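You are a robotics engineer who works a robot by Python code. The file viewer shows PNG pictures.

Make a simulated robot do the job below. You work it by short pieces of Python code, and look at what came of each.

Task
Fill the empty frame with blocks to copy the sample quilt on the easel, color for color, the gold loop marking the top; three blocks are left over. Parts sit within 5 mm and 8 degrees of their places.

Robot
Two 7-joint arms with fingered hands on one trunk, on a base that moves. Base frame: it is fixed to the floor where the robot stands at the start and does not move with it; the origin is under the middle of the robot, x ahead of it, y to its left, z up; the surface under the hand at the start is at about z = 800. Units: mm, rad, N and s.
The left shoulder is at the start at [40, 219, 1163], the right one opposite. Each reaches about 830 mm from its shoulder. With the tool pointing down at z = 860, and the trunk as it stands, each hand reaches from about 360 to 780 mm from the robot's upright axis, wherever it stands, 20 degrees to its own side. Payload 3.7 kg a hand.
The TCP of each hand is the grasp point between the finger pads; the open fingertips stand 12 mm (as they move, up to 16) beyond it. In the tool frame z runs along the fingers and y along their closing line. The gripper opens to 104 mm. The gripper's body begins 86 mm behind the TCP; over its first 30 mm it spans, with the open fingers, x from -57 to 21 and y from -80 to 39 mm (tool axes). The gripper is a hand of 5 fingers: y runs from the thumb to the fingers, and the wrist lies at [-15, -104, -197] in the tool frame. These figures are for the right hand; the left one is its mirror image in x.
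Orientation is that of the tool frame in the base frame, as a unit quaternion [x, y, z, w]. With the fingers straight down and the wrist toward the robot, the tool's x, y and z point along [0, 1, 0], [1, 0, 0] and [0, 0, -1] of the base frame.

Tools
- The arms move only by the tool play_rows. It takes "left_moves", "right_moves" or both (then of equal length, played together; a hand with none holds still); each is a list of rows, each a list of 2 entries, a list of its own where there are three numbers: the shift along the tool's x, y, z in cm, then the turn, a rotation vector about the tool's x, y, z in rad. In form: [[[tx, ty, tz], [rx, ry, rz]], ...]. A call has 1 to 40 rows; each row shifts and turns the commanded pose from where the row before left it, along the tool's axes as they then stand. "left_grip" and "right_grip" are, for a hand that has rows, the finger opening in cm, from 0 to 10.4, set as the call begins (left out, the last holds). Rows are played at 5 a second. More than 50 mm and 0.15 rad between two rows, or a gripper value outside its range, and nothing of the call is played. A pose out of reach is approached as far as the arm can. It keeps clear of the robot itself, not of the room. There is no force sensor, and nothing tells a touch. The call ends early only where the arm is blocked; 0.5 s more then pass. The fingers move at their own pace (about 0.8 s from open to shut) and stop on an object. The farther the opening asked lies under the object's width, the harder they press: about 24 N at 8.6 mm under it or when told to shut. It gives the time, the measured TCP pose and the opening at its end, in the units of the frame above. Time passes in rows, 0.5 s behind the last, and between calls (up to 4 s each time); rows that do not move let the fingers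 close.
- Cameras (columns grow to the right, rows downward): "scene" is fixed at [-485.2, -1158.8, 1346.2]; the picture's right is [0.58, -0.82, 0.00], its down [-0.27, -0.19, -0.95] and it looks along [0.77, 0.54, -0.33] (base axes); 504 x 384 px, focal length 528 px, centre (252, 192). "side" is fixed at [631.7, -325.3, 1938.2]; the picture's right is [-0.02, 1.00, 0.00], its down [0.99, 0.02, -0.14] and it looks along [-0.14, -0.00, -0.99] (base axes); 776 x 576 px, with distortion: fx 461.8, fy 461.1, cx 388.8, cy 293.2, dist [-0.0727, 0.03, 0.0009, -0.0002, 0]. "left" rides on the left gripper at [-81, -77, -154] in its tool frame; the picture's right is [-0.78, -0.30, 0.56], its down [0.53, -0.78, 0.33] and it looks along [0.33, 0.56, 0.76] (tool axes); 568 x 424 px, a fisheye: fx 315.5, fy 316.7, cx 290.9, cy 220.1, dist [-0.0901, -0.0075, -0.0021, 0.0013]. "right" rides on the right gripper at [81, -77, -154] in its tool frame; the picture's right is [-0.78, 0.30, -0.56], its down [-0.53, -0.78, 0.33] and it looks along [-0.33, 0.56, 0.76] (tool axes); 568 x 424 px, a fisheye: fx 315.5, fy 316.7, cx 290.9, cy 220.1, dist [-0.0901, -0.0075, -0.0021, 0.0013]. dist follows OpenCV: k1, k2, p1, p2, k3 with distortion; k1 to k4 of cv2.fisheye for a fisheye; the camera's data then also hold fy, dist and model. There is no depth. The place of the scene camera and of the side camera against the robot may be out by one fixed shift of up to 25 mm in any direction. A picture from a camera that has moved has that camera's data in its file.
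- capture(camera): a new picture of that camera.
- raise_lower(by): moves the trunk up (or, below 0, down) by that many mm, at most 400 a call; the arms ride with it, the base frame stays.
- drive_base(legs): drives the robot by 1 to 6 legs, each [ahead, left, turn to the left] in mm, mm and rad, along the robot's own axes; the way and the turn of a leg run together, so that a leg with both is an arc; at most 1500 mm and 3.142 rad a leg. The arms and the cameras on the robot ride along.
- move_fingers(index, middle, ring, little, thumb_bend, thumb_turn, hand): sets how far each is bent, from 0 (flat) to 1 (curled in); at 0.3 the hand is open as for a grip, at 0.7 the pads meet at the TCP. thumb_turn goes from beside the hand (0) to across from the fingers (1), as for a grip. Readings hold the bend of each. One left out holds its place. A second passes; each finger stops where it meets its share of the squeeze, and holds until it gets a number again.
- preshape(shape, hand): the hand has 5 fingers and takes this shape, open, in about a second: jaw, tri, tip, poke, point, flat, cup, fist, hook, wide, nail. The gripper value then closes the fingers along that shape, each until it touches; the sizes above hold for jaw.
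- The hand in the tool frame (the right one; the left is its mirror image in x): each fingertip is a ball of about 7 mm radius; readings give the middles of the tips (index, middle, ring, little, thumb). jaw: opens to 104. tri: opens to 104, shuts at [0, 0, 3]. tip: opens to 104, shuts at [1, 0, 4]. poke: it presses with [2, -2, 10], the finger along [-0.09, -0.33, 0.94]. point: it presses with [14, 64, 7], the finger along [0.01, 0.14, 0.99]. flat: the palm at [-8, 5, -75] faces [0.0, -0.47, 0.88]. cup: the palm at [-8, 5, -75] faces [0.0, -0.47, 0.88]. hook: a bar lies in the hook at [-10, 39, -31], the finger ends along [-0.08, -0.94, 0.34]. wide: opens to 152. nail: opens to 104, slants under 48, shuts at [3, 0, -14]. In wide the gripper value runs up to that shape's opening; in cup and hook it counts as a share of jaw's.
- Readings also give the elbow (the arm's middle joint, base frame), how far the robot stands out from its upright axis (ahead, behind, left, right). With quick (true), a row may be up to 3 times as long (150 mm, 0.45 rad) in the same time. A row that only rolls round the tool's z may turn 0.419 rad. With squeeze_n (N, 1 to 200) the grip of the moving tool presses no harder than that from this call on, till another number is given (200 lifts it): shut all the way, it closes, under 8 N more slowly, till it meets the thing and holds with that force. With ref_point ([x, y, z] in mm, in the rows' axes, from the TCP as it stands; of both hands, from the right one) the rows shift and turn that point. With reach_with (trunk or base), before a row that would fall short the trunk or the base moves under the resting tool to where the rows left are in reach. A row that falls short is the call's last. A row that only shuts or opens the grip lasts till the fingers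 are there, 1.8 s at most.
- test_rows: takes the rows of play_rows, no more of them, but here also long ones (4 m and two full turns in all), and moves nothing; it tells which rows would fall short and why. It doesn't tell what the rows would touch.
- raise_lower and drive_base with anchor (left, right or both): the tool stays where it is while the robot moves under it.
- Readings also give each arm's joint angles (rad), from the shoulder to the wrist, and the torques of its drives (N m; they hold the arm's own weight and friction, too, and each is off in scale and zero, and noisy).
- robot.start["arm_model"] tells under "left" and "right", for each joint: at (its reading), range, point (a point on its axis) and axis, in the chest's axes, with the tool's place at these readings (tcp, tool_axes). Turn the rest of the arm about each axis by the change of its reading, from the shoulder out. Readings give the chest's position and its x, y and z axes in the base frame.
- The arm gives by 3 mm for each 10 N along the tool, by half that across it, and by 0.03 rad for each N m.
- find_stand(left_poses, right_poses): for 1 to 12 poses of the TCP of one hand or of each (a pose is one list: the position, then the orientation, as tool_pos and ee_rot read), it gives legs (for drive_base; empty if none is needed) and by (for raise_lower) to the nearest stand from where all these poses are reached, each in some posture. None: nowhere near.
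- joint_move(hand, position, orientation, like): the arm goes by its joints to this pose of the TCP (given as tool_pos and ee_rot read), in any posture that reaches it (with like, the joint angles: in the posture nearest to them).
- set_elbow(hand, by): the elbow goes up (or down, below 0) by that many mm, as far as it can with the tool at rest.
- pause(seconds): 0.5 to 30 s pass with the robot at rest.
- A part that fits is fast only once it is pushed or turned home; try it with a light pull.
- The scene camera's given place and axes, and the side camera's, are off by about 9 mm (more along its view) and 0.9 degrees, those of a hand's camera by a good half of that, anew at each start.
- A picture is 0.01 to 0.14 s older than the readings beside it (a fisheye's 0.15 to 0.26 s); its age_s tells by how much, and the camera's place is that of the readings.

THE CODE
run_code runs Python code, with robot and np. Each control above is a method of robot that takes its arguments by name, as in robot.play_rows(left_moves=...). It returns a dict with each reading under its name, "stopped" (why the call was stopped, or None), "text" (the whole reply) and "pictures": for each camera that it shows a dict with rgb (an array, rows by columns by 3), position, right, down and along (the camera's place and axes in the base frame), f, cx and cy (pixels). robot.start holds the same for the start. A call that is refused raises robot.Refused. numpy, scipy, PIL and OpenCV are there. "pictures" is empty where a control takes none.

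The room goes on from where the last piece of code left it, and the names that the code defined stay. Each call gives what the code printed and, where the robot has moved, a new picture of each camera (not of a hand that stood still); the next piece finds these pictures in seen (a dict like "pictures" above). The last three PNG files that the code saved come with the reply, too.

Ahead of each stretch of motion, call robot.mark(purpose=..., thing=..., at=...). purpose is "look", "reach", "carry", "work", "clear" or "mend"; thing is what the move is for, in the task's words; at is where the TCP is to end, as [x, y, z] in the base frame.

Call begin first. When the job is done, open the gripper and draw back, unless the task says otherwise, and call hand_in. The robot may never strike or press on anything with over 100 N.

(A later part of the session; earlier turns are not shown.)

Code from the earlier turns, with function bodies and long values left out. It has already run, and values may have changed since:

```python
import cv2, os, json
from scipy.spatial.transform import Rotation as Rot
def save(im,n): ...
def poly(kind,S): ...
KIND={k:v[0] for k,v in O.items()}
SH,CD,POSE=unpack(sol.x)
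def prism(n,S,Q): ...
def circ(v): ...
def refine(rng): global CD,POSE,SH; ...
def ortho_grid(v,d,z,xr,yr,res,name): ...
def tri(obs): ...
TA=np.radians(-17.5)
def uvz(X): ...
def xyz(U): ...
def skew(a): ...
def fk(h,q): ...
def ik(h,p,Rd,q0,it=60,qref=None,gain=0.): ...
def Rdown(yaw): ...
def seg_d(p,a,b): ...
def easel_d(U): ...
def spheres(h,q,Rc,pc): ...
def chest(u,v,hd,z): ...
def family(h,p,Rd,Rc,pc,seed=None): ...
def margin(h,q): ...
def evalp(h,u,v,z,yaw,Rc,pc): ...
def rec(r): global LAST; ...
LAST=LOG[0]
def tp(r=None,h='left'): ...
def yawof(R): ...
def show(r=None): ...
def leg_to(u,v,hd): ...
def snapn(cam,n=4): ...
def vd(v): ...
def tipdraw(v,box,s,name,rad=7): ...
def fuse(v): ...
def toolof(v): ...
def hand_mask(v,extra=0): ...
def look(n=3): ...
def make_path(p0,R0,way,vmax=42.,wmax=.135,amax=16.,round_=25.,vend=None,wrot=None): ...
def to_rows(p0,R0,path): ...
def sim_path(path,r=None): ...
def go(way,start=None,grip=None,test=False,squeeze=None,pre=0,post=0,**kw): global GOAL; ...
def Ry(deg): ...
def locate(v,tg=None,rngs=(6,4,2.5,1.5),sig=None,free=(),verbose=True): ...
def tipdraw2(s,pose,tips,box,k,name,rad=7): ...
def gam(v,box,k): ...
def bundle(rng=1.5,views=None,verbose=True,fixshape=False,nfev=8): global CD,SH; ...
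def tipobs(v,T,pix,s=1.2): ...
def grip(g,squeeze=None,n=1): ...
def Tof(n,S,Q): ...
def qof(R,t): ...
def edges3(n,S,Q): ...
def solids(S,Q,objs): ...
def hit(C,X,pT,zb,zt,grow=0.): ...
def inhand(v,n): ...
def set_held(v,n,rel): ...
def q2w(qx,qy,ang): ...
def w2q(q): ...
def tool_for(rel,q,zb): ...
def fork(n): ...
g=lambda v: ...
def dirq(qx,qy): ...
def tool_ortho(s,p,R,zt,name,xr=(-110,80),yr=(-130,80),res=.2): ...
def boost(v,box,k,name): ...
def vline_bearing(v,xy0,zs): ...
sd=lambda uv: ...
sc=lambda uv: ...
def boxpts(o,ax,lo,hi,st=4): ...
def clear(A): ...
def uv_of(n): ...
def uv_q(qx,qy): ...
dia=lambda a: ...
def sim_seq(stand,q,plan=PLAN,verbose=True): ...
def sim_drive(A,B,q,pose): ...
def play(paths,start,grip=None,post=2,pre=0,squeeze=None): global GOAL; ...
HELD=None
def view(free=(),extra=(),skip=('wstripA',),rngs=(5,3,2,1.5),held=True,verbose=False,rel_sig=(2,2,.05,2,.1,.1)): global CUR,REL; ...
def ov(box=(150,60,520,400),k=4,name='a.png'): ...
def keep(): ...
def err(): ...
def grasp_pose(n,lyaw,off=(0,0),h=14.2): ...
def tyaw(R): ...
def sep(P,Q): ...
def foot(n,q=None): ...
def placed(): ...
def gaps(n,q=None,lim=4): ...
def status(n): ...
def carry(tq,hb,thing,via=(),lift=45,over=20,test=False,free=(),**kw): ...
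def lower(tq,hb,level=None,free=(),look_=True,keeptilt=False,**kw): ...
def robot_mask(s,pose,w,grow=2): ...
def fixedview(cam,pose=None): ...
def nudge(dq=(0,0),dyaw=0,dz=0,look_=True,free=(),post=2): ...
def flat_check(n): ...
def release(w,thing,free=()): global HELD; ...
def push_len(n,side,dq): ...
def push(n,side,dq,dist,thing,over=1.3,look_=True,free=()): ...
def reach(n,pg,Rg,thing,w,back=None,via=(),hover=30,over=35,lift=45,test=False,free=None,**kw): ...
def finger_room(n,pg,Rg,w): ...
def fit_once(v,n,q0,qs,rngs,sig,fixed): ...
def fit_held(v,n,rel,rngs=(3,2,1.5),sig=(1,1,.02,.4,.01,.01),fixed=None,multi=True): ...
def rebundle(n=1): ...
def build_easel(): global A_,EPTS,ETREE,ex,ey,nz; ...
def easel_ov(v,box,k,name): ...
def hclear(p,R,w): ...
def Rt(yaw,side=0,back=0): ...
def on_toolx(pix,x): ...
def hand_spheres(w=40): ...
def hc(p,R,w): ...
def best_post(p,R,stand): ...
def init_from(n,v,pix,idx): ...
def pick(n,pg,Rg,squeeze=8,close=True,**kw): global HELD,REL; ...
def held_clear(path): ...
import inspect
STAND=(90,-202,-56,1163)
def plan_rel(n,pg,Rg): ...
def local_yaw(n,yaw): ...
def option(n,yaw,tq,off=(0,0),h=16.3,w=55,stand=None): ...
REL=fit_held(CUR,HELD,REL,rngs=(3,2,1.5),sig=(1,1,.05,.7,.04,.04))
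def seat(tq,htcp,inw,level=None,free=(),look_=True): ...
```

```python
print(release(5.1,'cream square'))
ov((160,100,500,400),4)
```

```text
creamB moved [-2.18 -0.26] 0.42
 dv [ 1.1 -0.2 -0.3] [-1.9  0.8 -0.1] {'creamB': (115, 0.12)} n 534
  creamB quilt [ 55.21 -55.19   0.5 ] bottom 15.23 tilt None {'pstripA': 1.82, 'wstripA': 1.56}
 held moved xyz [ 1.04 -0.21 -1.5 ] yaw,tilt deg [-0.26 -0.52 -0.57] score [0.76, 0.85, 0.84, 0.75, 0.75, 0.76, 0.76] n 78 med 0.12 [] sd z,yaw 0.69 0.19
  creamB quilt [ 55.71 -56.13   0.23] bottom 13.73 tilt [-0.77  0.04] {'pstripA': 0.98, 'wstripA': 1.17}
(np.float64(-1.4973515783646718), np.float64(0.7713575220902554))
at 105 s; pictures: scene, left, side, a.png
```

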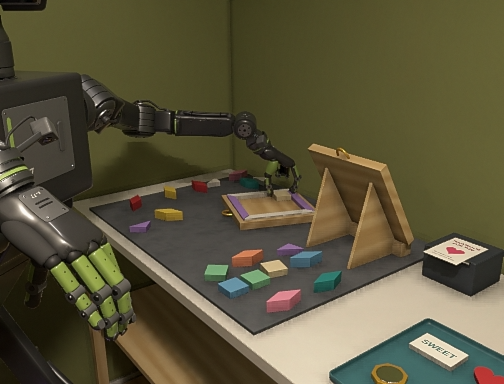

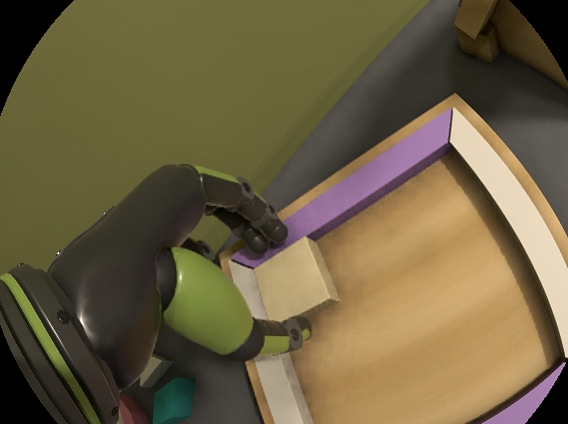

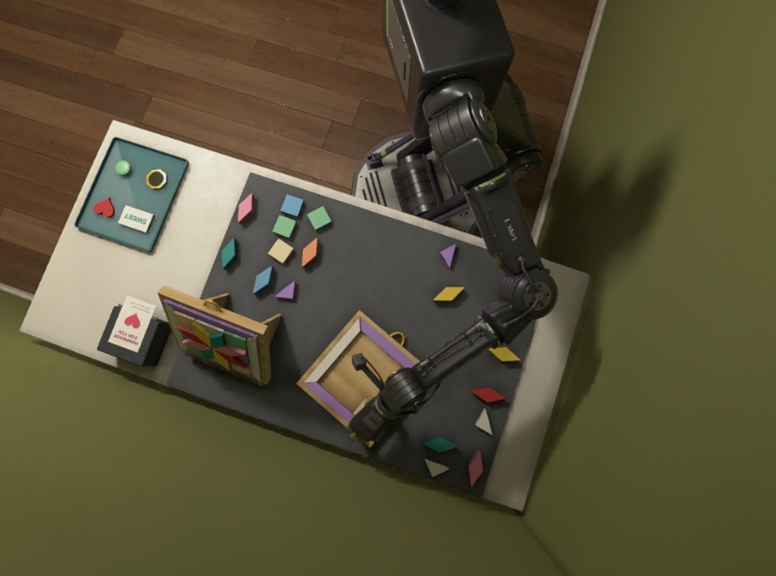

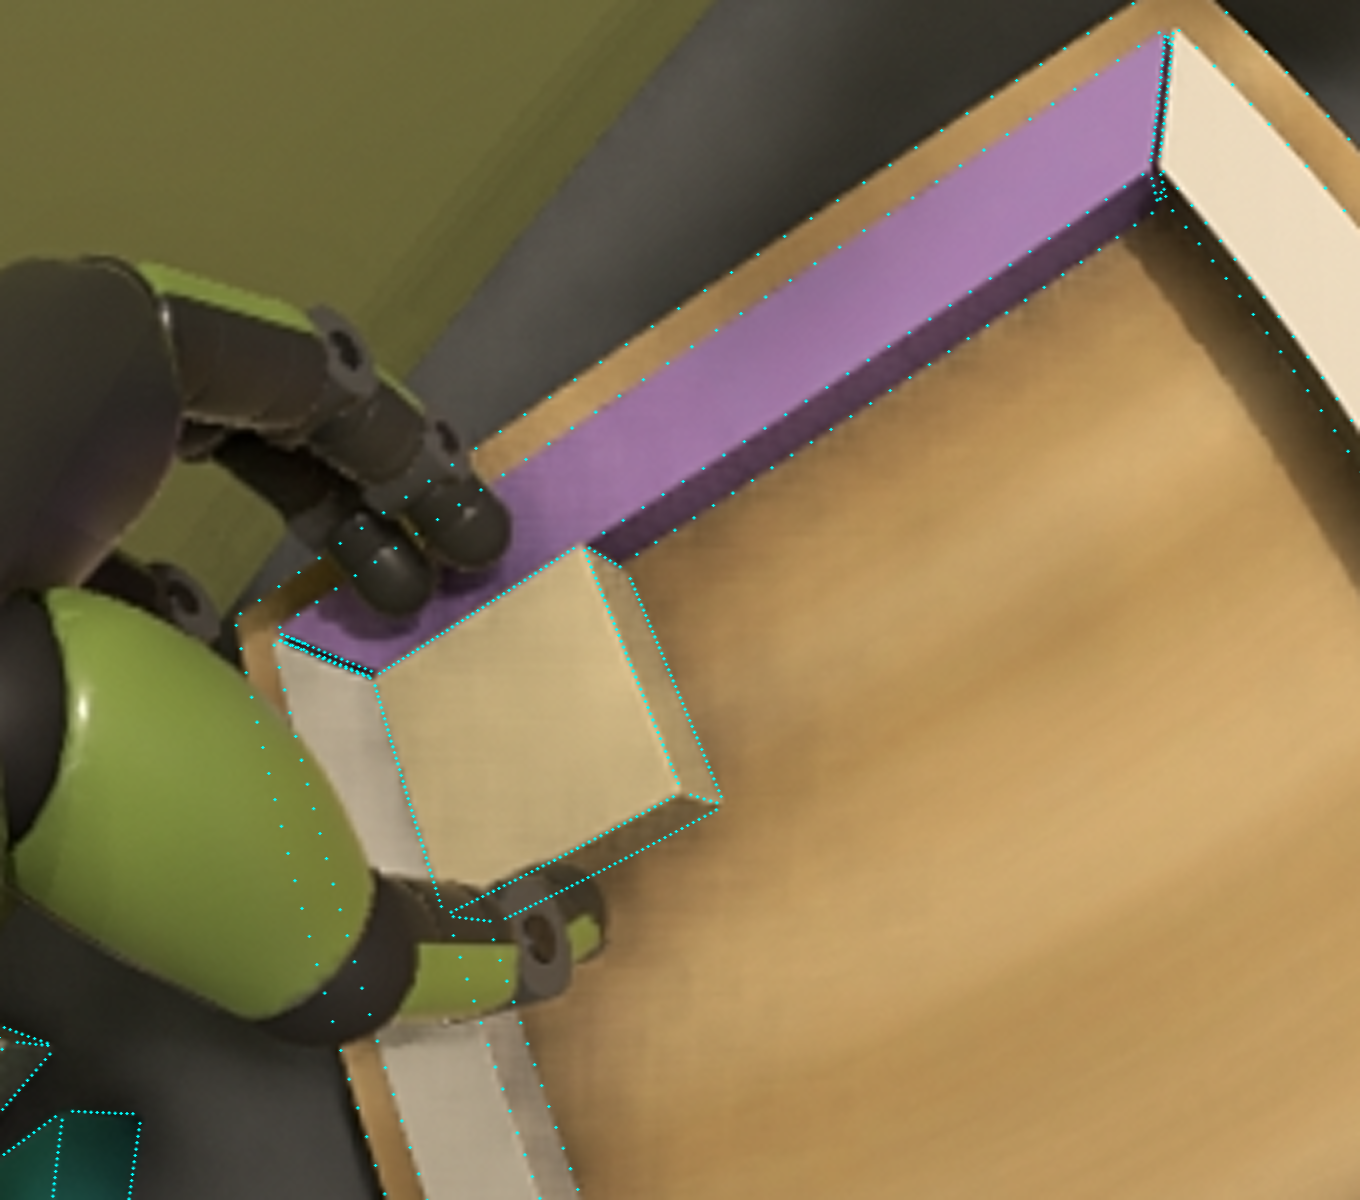

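```python
def push2(n,side,dq,thing,over=1.4,dzt=1.0,look_=True,free=(),test=False):
    """dip the fingertip on that side beside block n (the other side keeps its height) and slide the block by dq"""
    p,R=toolof(CUR); T=np.array(LAST['left_fingertips']); th=T[4]; fi=(T[0]+T[1])/2; a,b=(th,fi) if side=='thumb' else (fi,th)
    top=Tof(n,SH,POSE)[1][2]+poly(KIND[n],SH)[1]; drop=max(0,(R@a+p)[2]-top-dzt); ang=drop/(a[1]-b[1])
    R1=R@Rot.from_rotvec([ang,0,0]).as_matrix(); p1=p+R@b-R1@b
    P=foot(n); d=dirq(*dq); dist=np.linalg.norm(d); d/=dist; nrm=(R[:,1] if side=='thumb' else -R[:,1])*[1,1,0]; nrm/=np.linalg.norm(nrm); L=99
    for t in ([th] if side=='thumb' else [T[0],T[1]]):
        X=R1@t+p1; dz=max(0,X[2]-top); r=np.sqrt(max(0,49-dz*dz)); s=np.arange(-6,25,.05); XY=X[:2]+s[:,None]*nrm[:2]
        dd=np.min([seg_d(XY,P[i],P[(i+1)%len(P)]) for i in range(len(P))],0); k=np.where(dd<=r)[0]
        if len(k): L=min(L,s[k[0]])
    print(' push2: drop',round(drop,1),'deg',round(np.degrees(ang),1),'free travel',round(L,2),'dist',round(dist,2)); assert L<15
    if test: return
    pc=p1+nrm*(L-.3); pe=pc+nrm*.3+d*(dist+over)
    robot.mark(purpose='work',thing=thing,at=[*pe.round()])
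    play(make_path(p,R,[(pc,R1)],amax=8)+make_path(pc,R1,[(pe,R1)],amax=3),(p,R),post=2)
    if look_: view(free=[n]+list(free)); err(); status(n)
push2('creamB','thumb',(1.9,-2.0),'cream square',test=True)
push2('creamB','thumb',(1.9,-2.0),'cream square',over=1.6)
ov((160,100,500,400),4)
```

```text
push2: drop 5.3 deg -4.7 free travel 1.7 dist 2.76
 push2: drop 5.3 deg -4.7 free travel 1.7 dist 2.76
   creamB moved [ 1.45 -0.84] -0.45
 dv [0.1 0.7 0.4] [-1.9  0.8  1.6] {'creamB': (117, 0.11)} n 489
 track err [0.03 0.72 0.05] [-6.  -1.7 -2. ] tq [2.6, -0.09, 0.8]
  creamB quilt [ 55.47 -56.84   0.05] bottom 15.23 tilt None {'pstripA': 0.35, 'wstripA': 1.48}
at 107 s; pictures: scene, left, side, a.png
```

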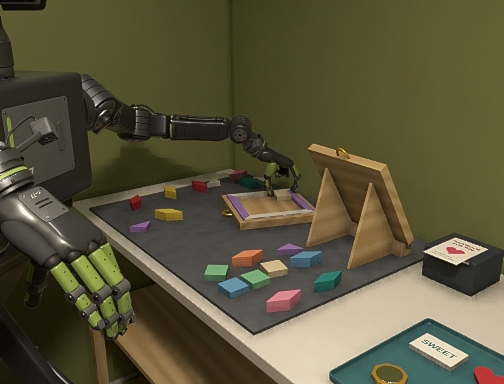

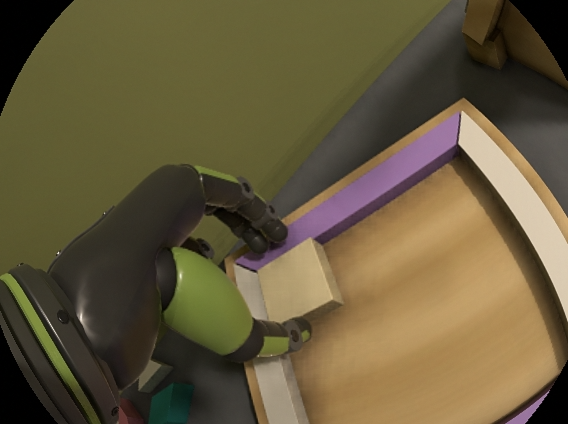

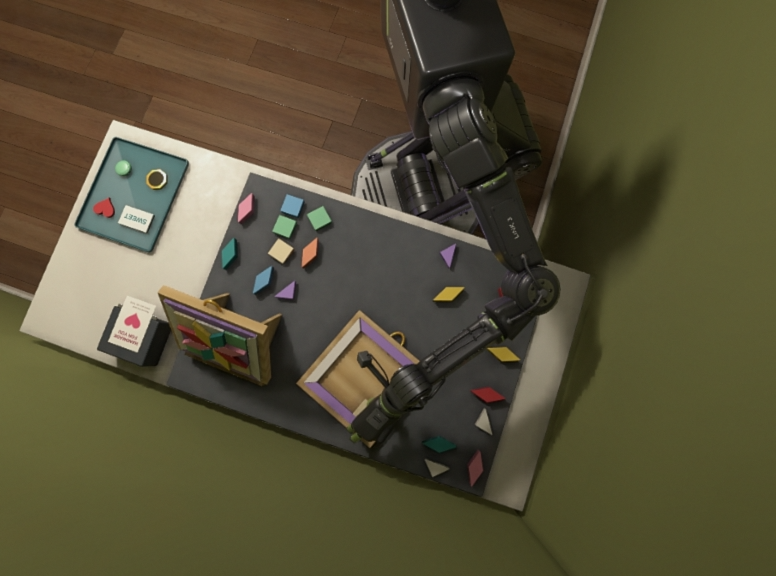

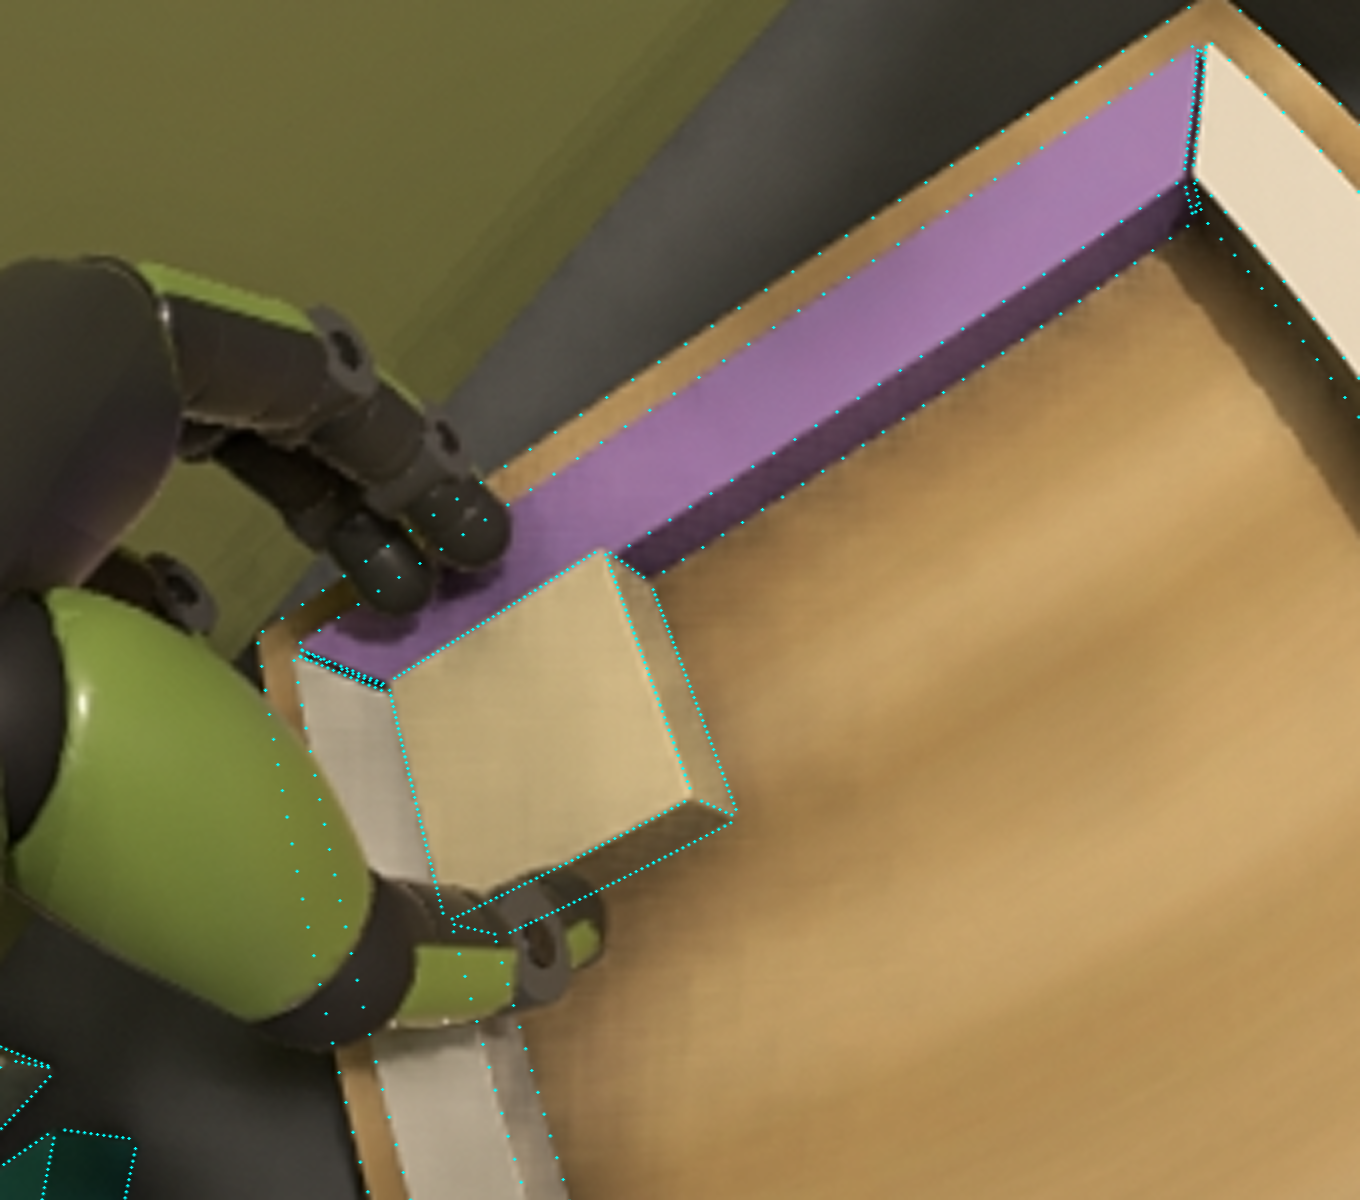

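```python
keep()
def pinch(n,yaw,lat,h=16.,verbose=True,r=7.):
    """grasp pose with tool yaw (table), the closing line lat mm along tool x from the block's origin; thumb and first finger touch together"""
    R=Ry(yaw); c=np.r_[POSE[n][:2],SH['z0']+h]+R[:,0]*lat; P=foot(n); out=[]
    for x,sg in((-8.8,1),(8.8,1),(0,-1)):
        s=np.arange(70,-30,-.05)*sg; XY=(c+R[:,0]*x)[:2]+s[:,None]*R[:2,1]
        D=np.array([seg_d(XY,P[i],P[(i+1)%len(P)]) for i in range(len(P))]); k=np.where(D.min(0)<=r)[0][0]; i=D[:,k].argmin(); a,b=P[i],P[(i+1)%len(P)]; L=np.linalg.norm(b-a); t=(XY[k]-a)@(b-a)/L
        nn=np.array([(b-a)[1],-(b-a)[0]])/L; out.append((s[k],i,t,L-t,np.degrees(np.arctan2(nn@R[:2,0],sg*nn@R[:2,1]))))
    f=max(out[0][0],out[1][0]); mid=(f+out[2][0])/2; w=f-out[2][0]-2*r
    if verbose: print('  ',n,'yaw',round(yaw,1),'lat',lat,'w',round(w,1),[(nm,'y%.1f e%d ends %.0f/%.0f ang %.0f'%(o[0]-mid,*o[1:])) for nm,o in zip(('idx','mid','th'),out)])
    return c+R[:,1]*(mid-.5),R,w
def option2(n,yaw,lat,tq,h=16.,marg=10,stand=None,hb=23):
    stand=stand or STAND
    pg,Rg,w=pinch(n,yaw,lat,h); w+=marg; rel=plan_rel(n,pg,Rg); pd,Rd=tool_for(rel,q2w(*tq),SH['z0']+hb)
    print('    pick',best_post(pg,Rg,stand),hclear(pg,Rg,w),finger_room(n,pg,Rg,w),'| place',tyaw(Rd),best_post(pd,Rd,stand),hclear(pd,Rd,w),hclear(pd+[0,0,50],Rd,w))
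    return pg,Rg,pd,Rd,w
ap=np.degrees(POSE['wtriA'][2]-TA)+90; print(ap)
TR_=79.7-SH['st']/np.sqrt(2)/3; print(TR_)
for phi,lat in[(163,-4),(163,0),(163,4),(163,7),(157.5,4)]:
    pg,Rg,pd,Rd,w=option2('wtriA',ap+phi,lat,(0,-TR_,0))
p,R=toolof(CUR)
print(sim_path(make_path(p,R,[(p+[0,0,45],R),(pg+[0,0,60],Rg),(pg,Rg)])), sim_path(make_path(p,R,[(p+[0,0,45],R),(pg+[0,0,60],Rg),(pg,Rg),(pg+[0,0,50],Rg),(pd+[0,0,40],Rd),(pd,Rd)])))
```

```text
-57.548176769202854
69.11847754054413
   wtriA yaw 105.5 lat -4 w 35.1 [('idx', 'y24.6 e2 ends 13/50 ang 17'), ('mid', 'y19.2 e2 ends 31/32 ang 17'), ('th', 'y-24.6 e0 ends 46/-1 ang 28')]
    pick (0.65, 1.06) easel 341(0) far 63(18) mat 19(15) {} | place -38.7 (0.7, 1.48) easel 136(13) far 87(12) mat 42(15) easel 139(15) far 87(12) mat 92(15)
   wtriA yaw 105.5 lat 0 w 31.9 [('idx', 'y23.0 e2 ends 17/46 ang 17'), ('mid', 'y17.6 e2 ends 36/28 ang 17'), ('th', 'y-23.0 e0 ends 42/3 ang 28')]
    pick (0.65, 1.09) easel 340(0) far 67(18) mat 19(15) {} | place -38.7 (0.71, 1.46) easel 139(13) far 85(12) mat 42(15) easel 143(13) far 85(12) mat 92(15)
   wtriA yaw 105.5 lat 4 w 28.6 [('idx', 'y21.3 e2 ends 21/42 ang 17'), ('mid', 'y15.9 e2 ends 40/24 ang 17'), ('th', 'y-21.3 e0 ends 37/8 ang 28')]
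    pick (0.65, 1.12) easel 339(0) far 71(18) mat 19(15) {} | place -38.7 (0.71, 1.45) easel 143(13) far 83(12) mat 42(15) easel 146(18) far 83(12) mat 92(15)
   wtriA yaw 105.5 lat 7 w 26.1 [('idx', 'y20.0 e2 ends 24/39 ang 17'), ('mid', 'y14.7 e2 ends 43/21 ang 17'), ('th', 'y-20.0 e0 ends 34/11 ang 28')]
    pick (0.65, 1.14) easel 338(0) far 74(18) mat 19(15) {} | place -38.7 (0.72, 1.43) easel 146(13) far 81(12) mat 42(15) easel 148(18) far 81(12) mat 92(15)
   wtriA yaw 100.0 lat 4 w 29.1 [('idx', 'y21.6 e2 ends 19/44 ang 23'), ('mid', 'y14.3 e2 ends 38/25 ang 23'), ('th', 'y-21.6 e0 ends 35/10 ang 22')]
    pick (0.67, 1.18) easel 339(0) far 77(18) mat 19(15) {} | place -44.2 (0.73, 1.4) easel 140(13) far 80(17) mat 42(15) easel 144(13) far 80(17) mat 92(15)
(np.True_, 0.04, {'far': 68, 'left': 112, 'easel': 173, 'table': 117}, array([-0.46,  1.02,  0.82,  1.17,  0.39, -1.85,  1.87])) (np.True_, 0.04, {'far': 68, 'left': 112, 'easel': 139, 'table': 122}, array([-0.57,  1.34,  0.45,  1.39,  1.47, -0.76, -0.11]))
at 107 s; pictures: none, as the robot has not moved
```

```python
n='wtriA'; PHI=161; LAT=5
def apex(n): return np.degrees(POSE[n][2]-TA)+90
pg,Rg,w=pinch(n,apex(n)+PHI,LAT)
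reach(n,pg,Rg,'white triangle',4.2,back=(0,3),hover=24,over=28,lift=35,test=True)
print(robot.start['arm_model']['left'] if 0 else [j['range'] for j in robot.start['arm_model']['left']['joints']] if 'joints' in robot.start['arm_model']['left'] else robot.start['arm_model']['left'].keys())
```

```text
wtriA yaw 103.5 lat 5 w 27.9 [('idx', 'y20.9 e2 ends 22/42 ang 19'), ('mid', 'y14.8 e2 ends 40/23 ang 19'), ('th', 'y-20.9 e0 ends 35/10 ang 26')]
 to [777. 149. 826.] 103.5
22 rows every row is in reach (np.True_, 0.03, {'far': 70, 'left': 114, 'easel': 174, 'table': 125}, array([-0.45,  1.05,  0.85,  1.18,  0.39, -1.93,  1.88]))
dict_keys(['at', 'range', 'point', 'axis', 'slides', 'tcp', 'tool_axes'])
at 107 s; pictures: scene, side
```

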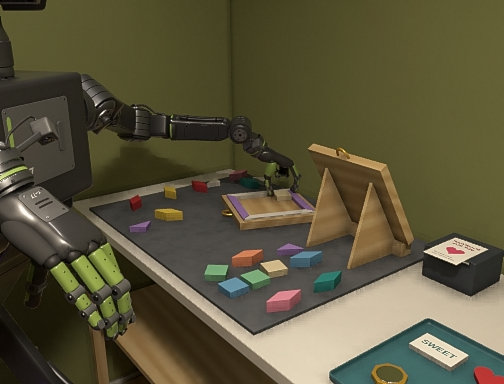

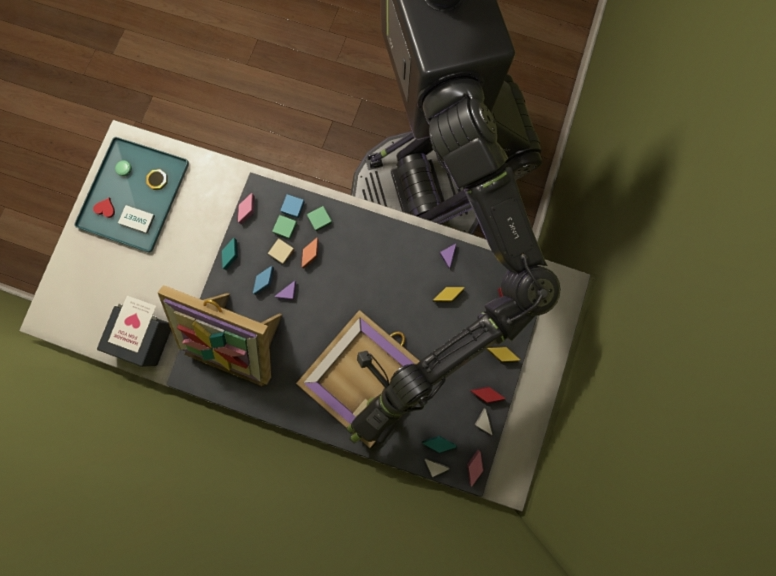

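```python
reach(n,pg,Rg,'white triangle',4.2,back=(0,3),hover=24,over=28,lift=35)
print(robot.start['arm_model']['left']['range'])
ov((160,100,500,400),4)
```

```text
to [777. 149. 826.] 103.5
t 112.2 stopped None | tcp [786.7 -92.2 850.5] uvz [778.  148.6 850.5] yaw 103.49 tilt [0.12 0.11] w 42.5
  q [-0.42  1.04  0.86  1.16  0.36 -1.93  1.86] elbow [ 499.   88. 1025.] base [  90. -202.] -56.0 chest z 1163.7 {'far': 72, 'left': 112, 'easel': 341, 'table': 122}
  tips [[-7.4, 28.3, 3.8], [9.5, 28.1, 3.9], [25.2, -9.4, -54.7], [36.4, -8.8, -61.9], [-0.5, -29.2, 3.8]] [0.54, 0.54, 0.95, 0.96, 0.53, 1.0]
   wtriA moved [-0.32 -0.17] 0.11
 dv [-0.2 -0.3 -0. ] [ 4.6 -0.8 -1.3] {'redB': (38, 0.39), 'wtriA': (94, 0.11)} n 541
 track err [ 0.21 -0.71  1.08] [-0.2  6.2  0.8] tq [3.95, -0.57, -0.28]
[[-1.15192, 2.96706], [-0.40143, 2.56563], [-2.56563, 2.56563], [0.03491, 2.51327], [-2.86234, 2.86234], [-2.00713, 2.00713], [-3.00197, 3.00197]]
at 112 s; pictures: scene, left, side, a.png
```

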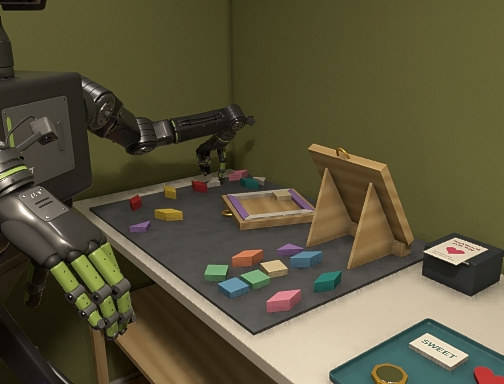

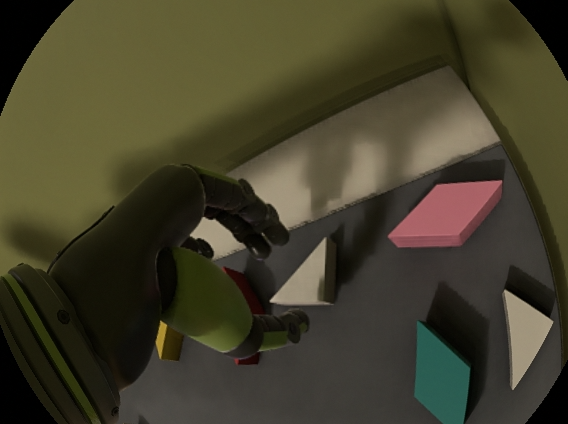

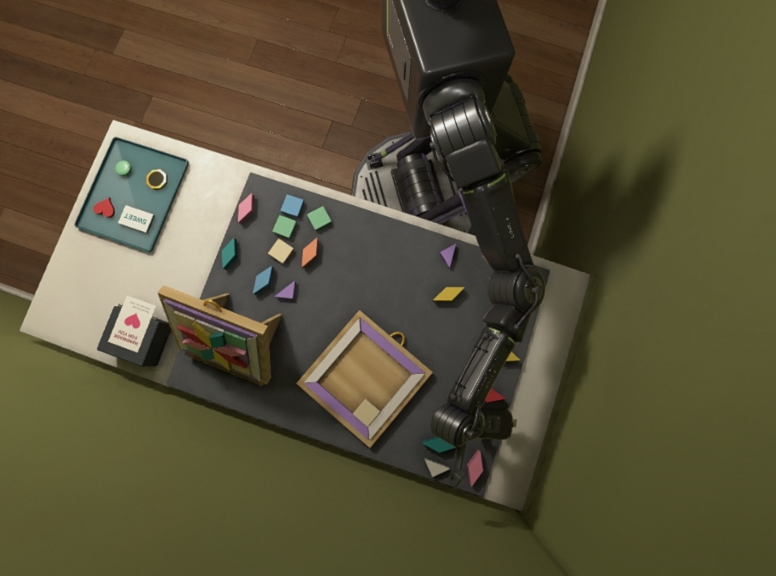

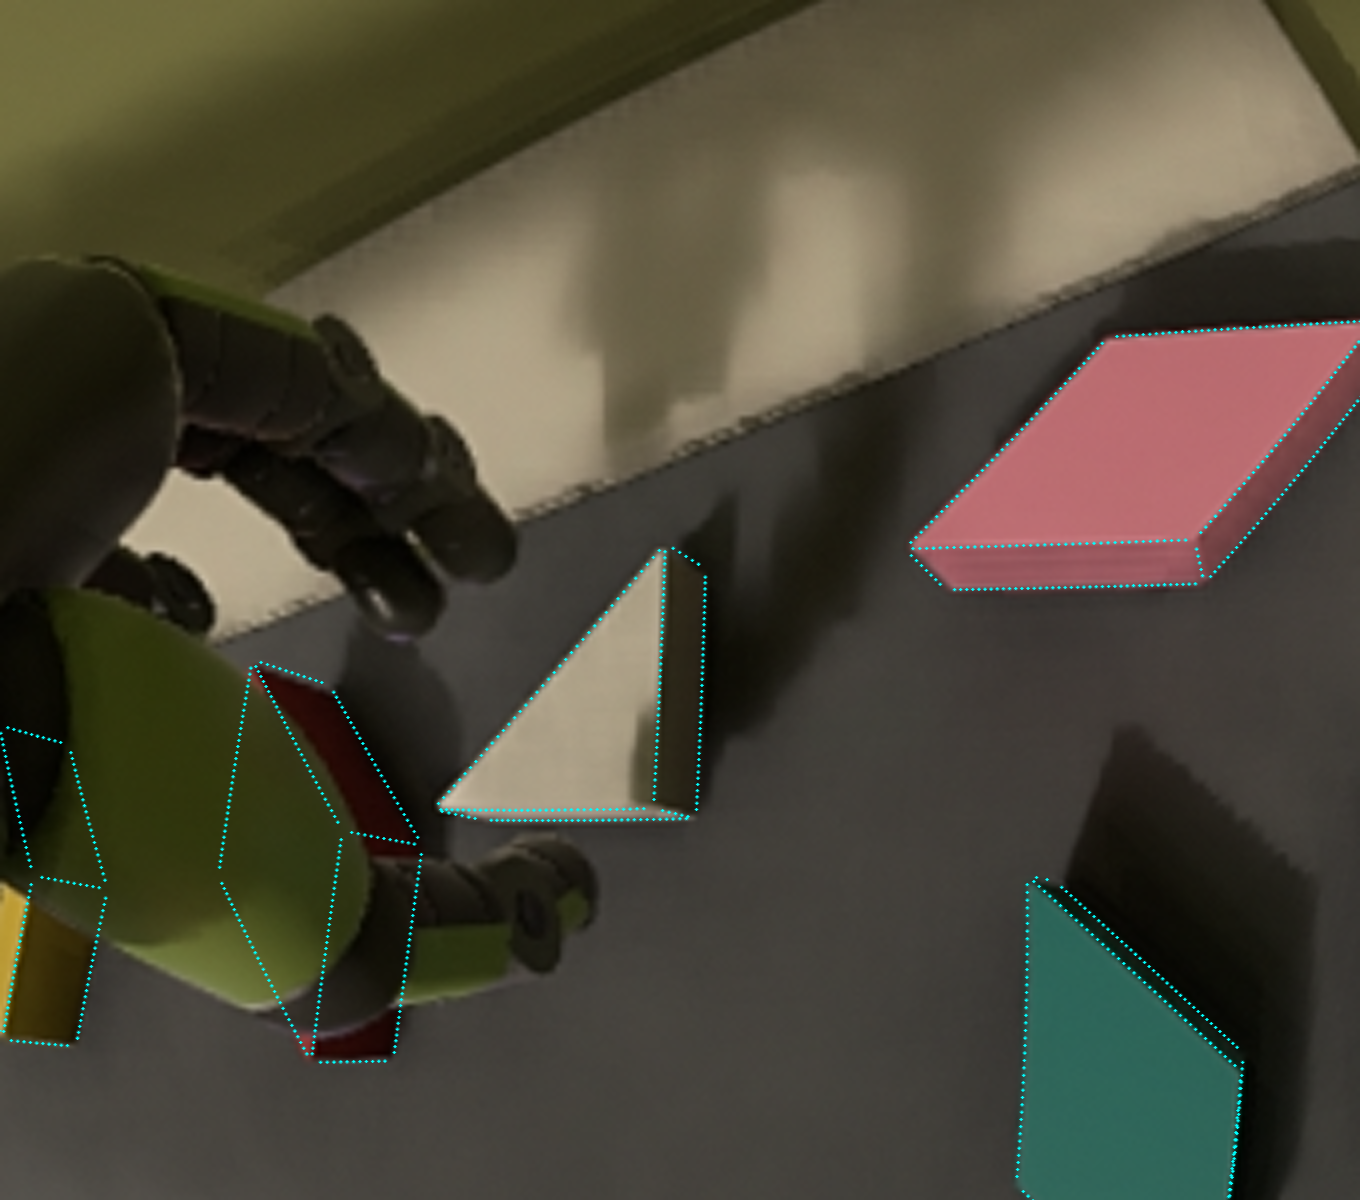

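```python
keep()
pg,Rg,w=pinch(n,apex(n)+PHI,LAT,h=15.6)
pick(n,pg,Rg,squeeze=6)
ov((200,170,400,380),5)
```

```text
wtriA yaw 103.6 lat 5 w 27.9 [('idx', 'y20.9 e2 ends 22/42 ang 19'), ('mid', 'y14.8 e2 ends 40/23 ang 19'), ('th', 'y-20.9 e0 ends 35/10 ang 26')]
 tq [3.38, -0.5, -0.27] z 14.6
   wtriA moved [ 0.07 -1.71] 4.11
 dv [-0.3  1.  -0.9] [ 4.5 -2.4 -2.3] {'wtriA': (27, 0.3)} n 505
 track err [ 0.93  0.15 -0.45] [-2.1 -5.3 -2.4] tq [3.73, -0.69, -0.25]
 width 13.3 tips [[-7.4, 14.8, 3.3], [9.3, 7.8, 3.8], [-0.4, -15.7, 2.2]] rel [-4.2  -0.36 15.17]
at 115 s; pictures: scene, left, side, a.png
```

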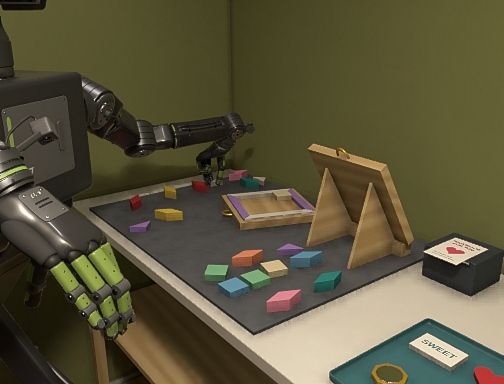

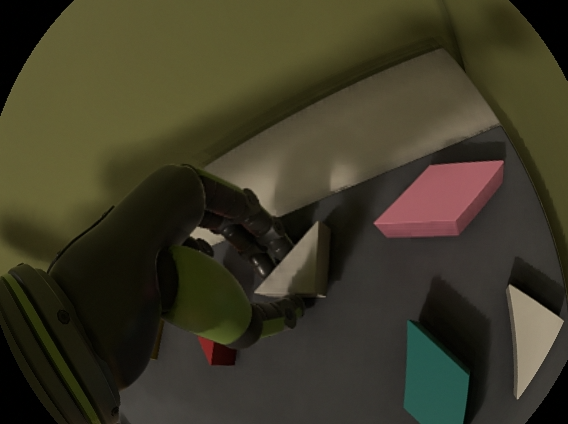

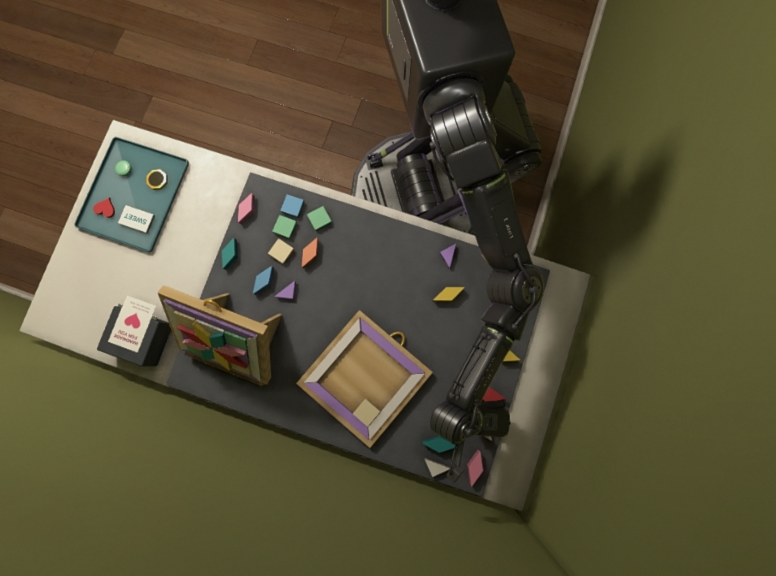

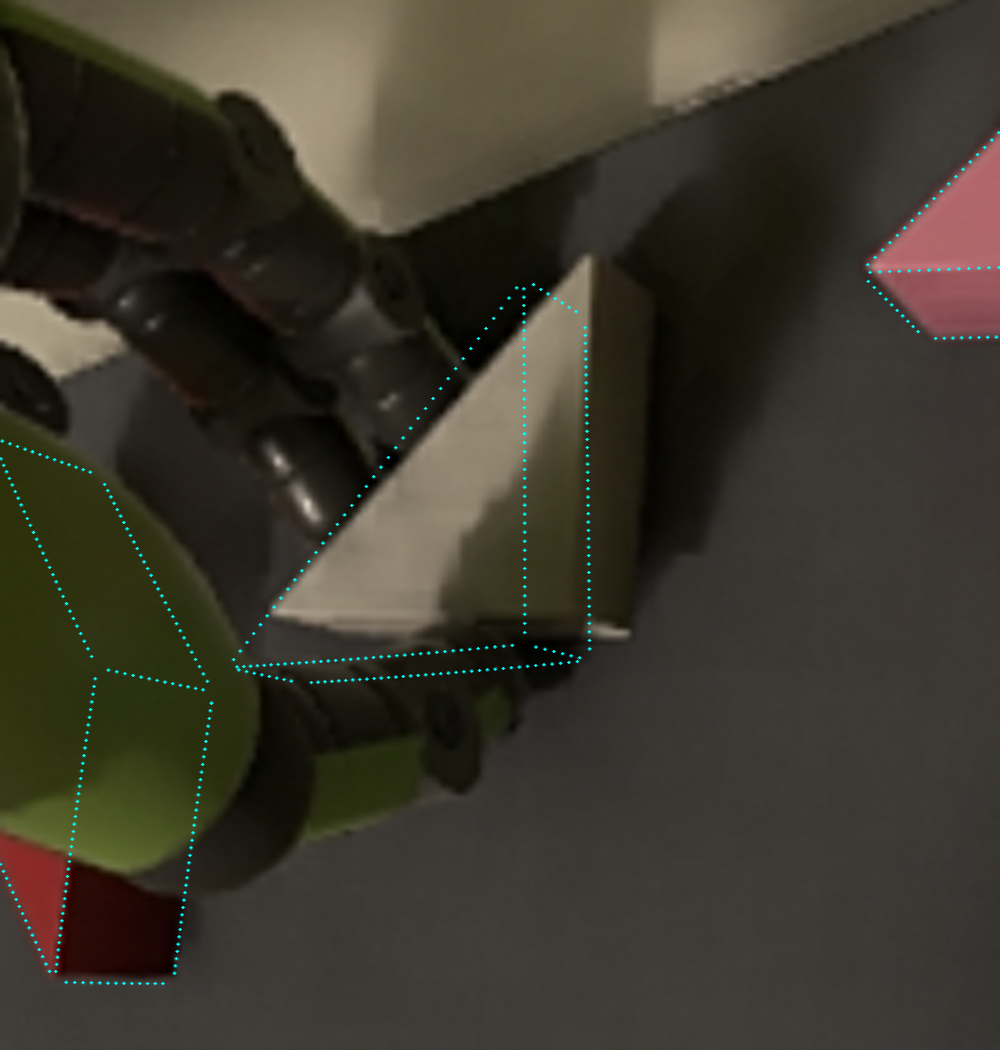

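```python
v=CUR; p,R=toolof(v); q0=POSE[n].copy(); best=[]
for dx in(-6,-9,-12):
  for dy in(-2,1,4):
    for da in(-8,-4,0,4):
        POSE[n]=q0+np.r_[(R@[dx,dy,0])[:2],np.radians(da)]
        sc,q,G,GF,s_=fit_once(v,n,np.r_[POSE[n],SH['z0'],0,0],np.r_[POSE[n],SH['z0'],0,0],(3,2,1.5),(4,4,.1,.3,.02,.02),[])
        best.append((sc,q))
sc,q=max(best,key=lambda b:b[0]); POSE[n]=q; print(sc,sorted(round(b[0],2) for b in best)[-6:],q[3]-SH['z0'],np.degrees(q[4:]))
REL=inhand(CUR,n); print(REL[1].round(2),'phi',tyaw(R)-apex(n))
def contacts(n=None):
    n=n or HELD; p,R=toolof(CUR); P=foot(n); out=[]
    for nm,t in zip(('idx','mid','th'),np.array(LAST['left_fingertips'])[[0,1,4]]):
        X=(R@t+p); D=[seg_d(X[None,:2],P[i],P[(i+1)%len(P)])[0] for i in range(len(P))]; i=int(np.argmin(D)); a,b=P[i],P[(i+1)%len(P)]; L=np.linalg.norm(b-a); s=(X[:2]-a)@(b-a)/L
        out.append('%s e%d d%.1f ends %.0f/%.0f below top %.1f'%(nm,i,D[i],s,L-s,Tof(n,SH,POSE)[1][2]+poly(KIND[n],SH)[1]-X[2]))
    print('  ',out)
contacts()
old=CUR['rgb'].copy(); r=robot.capture(camera='left'); new=r['pictures']['left']['rgb']
print(r['left_width'],r['left_fingertips'])
save(np.hstack([cv2.resize(a[200:340,230:360],None,fx=5,fy=5,interpolation=cv2.INTER_CUBIC) for a in(old,new)]),'b.png')
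ov((200,170,400,380),5)
```

```text
0.6121332809260883 [np.float64(0.61), np.float64(0.61), np.float64(0.61), np.float64(0.61), np.float64(0.61), np.float64(0.61)] -0.05822970950305262 [-0.844  0.821]
[-12.1    0.19  15.27] phi 161.02080802046837
   ['idx e2 d4.8 ends 32/32 below top 3.6', 'mid e2 d3.6 ends 50/14 below top 4.1', 'th e0 d4.5 ends 26/19 below top 2.4']
Traceback (most recent call last):
  File "code92", line 18, in <module>
    print(r['left_width'],r['left_fingertips'])
          ~^^^^^^^^^^^^^^
KeyError: 'left_width'
at 115 s; pictures: none, as the robot has not moved
```

```python
print(r.keys()); print(r['text'][:600])
save(np.hstack([cv2.resize(a[200:340,230:360],None,fx=5,fy=5,interpolation=cv2.INTER_CUBIC) for a in(old,new)]),'b.png')
ov((200,170,400,380),5)
```

```text
dict_keys(['stopped', 'text', 'taken', 'pictures'])
taken
at 115 s; pictures: b.png, a.png
```

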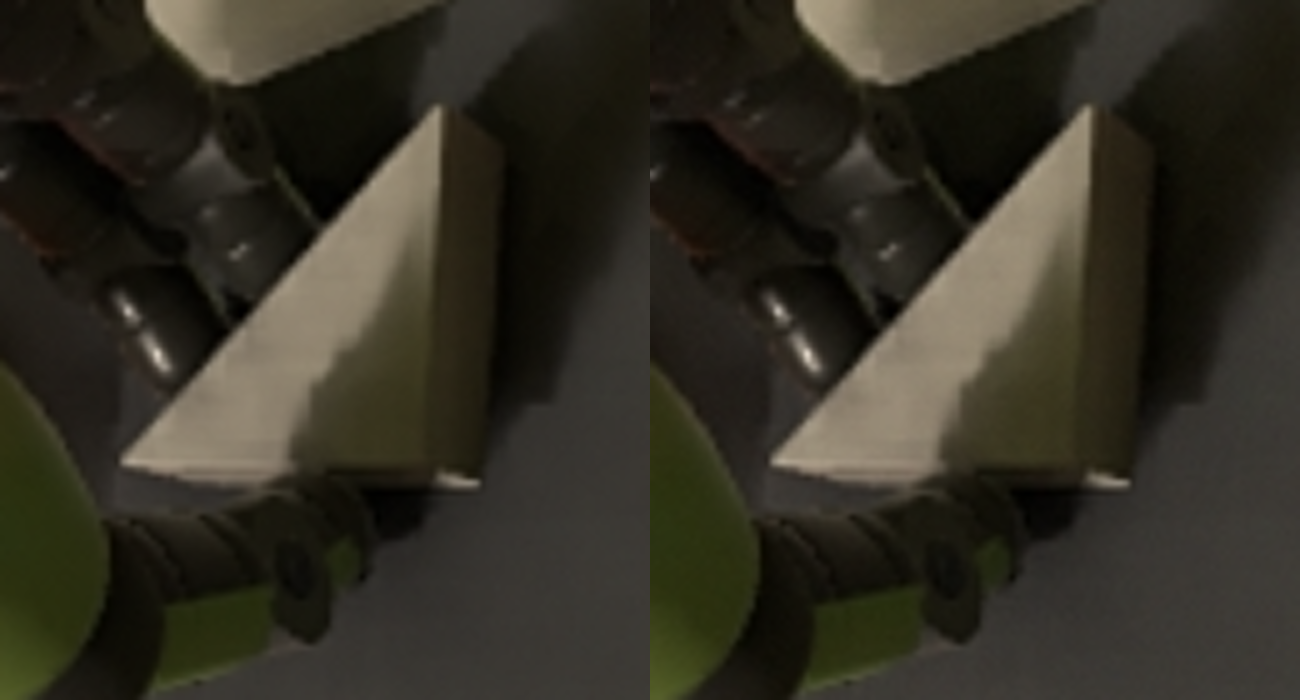

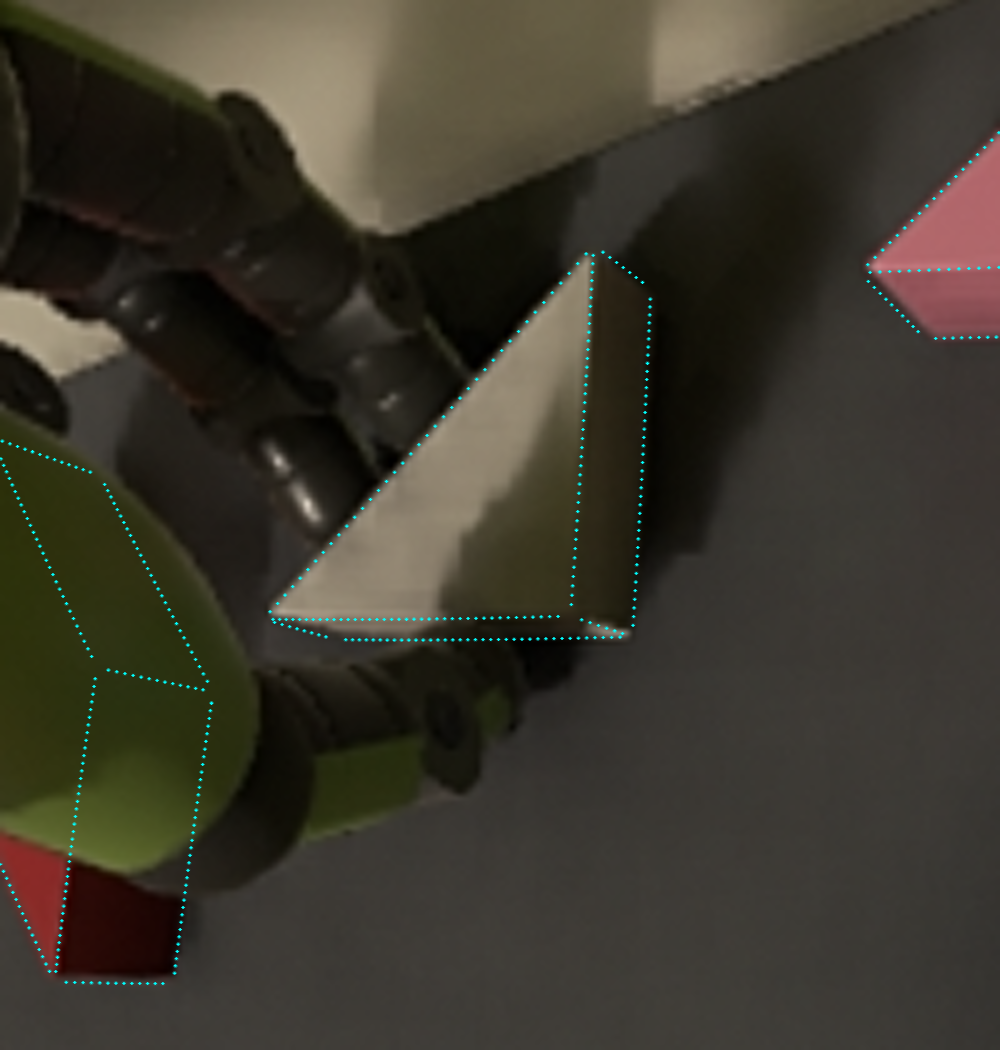

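```python
tq=(0,-TR_,0)
robot.mark(purpose='carry',thing='white triangle',at=[*tool_for(REL,q2w(*tq),SH['z0']+23)[0].round()])
p,R=toolof(CUR); play(make_path(p,R,[(p+[0,0,12],R)],amax=8),(p,R),post=2)
view(rel_sig=(2,2,.08,1,.1,.1)); err(); print(REL[1].round(2),LAST['left_width'],np.array(LAST['left_fingertips'])[[0,1,4]].tolist()); contacts()
ov((200,170,400,380),5)
```

```text
dv [-0.   0.6  0.2] [ 4.6 -1.9 -2.5] {} n 469
 held moved xyz [0.19 1.81 0.14] yaw,tilt deg [-1.13 -3.41  4.41] score [0.14, 0.13, 0.12, 0.11, 0.12, 0.18, 0.13] n 41 med 0.12 [] sd z,yaw 0.9 0.76
 track err [-0.49  0.29 -0.19] [ 0.1 -0.4  0.5] tq [3.61, -0.56, -0.23]
[-12.17   2.    15.13] 0.1 [[-9.2, 2.5, 3.6], [9.2, 2.0, 4.2], [-0.1, -4.8, 3.7]]
   ['idx e2 d9.2 ends 34/29 below top 4.0', 'mid e2 d4.0 ends 52/11 below top 4.7', 'th e0 d3.4 ends 22/23 below top 4.1']
at 116 s; pictures: scene, left, side, a.png
```

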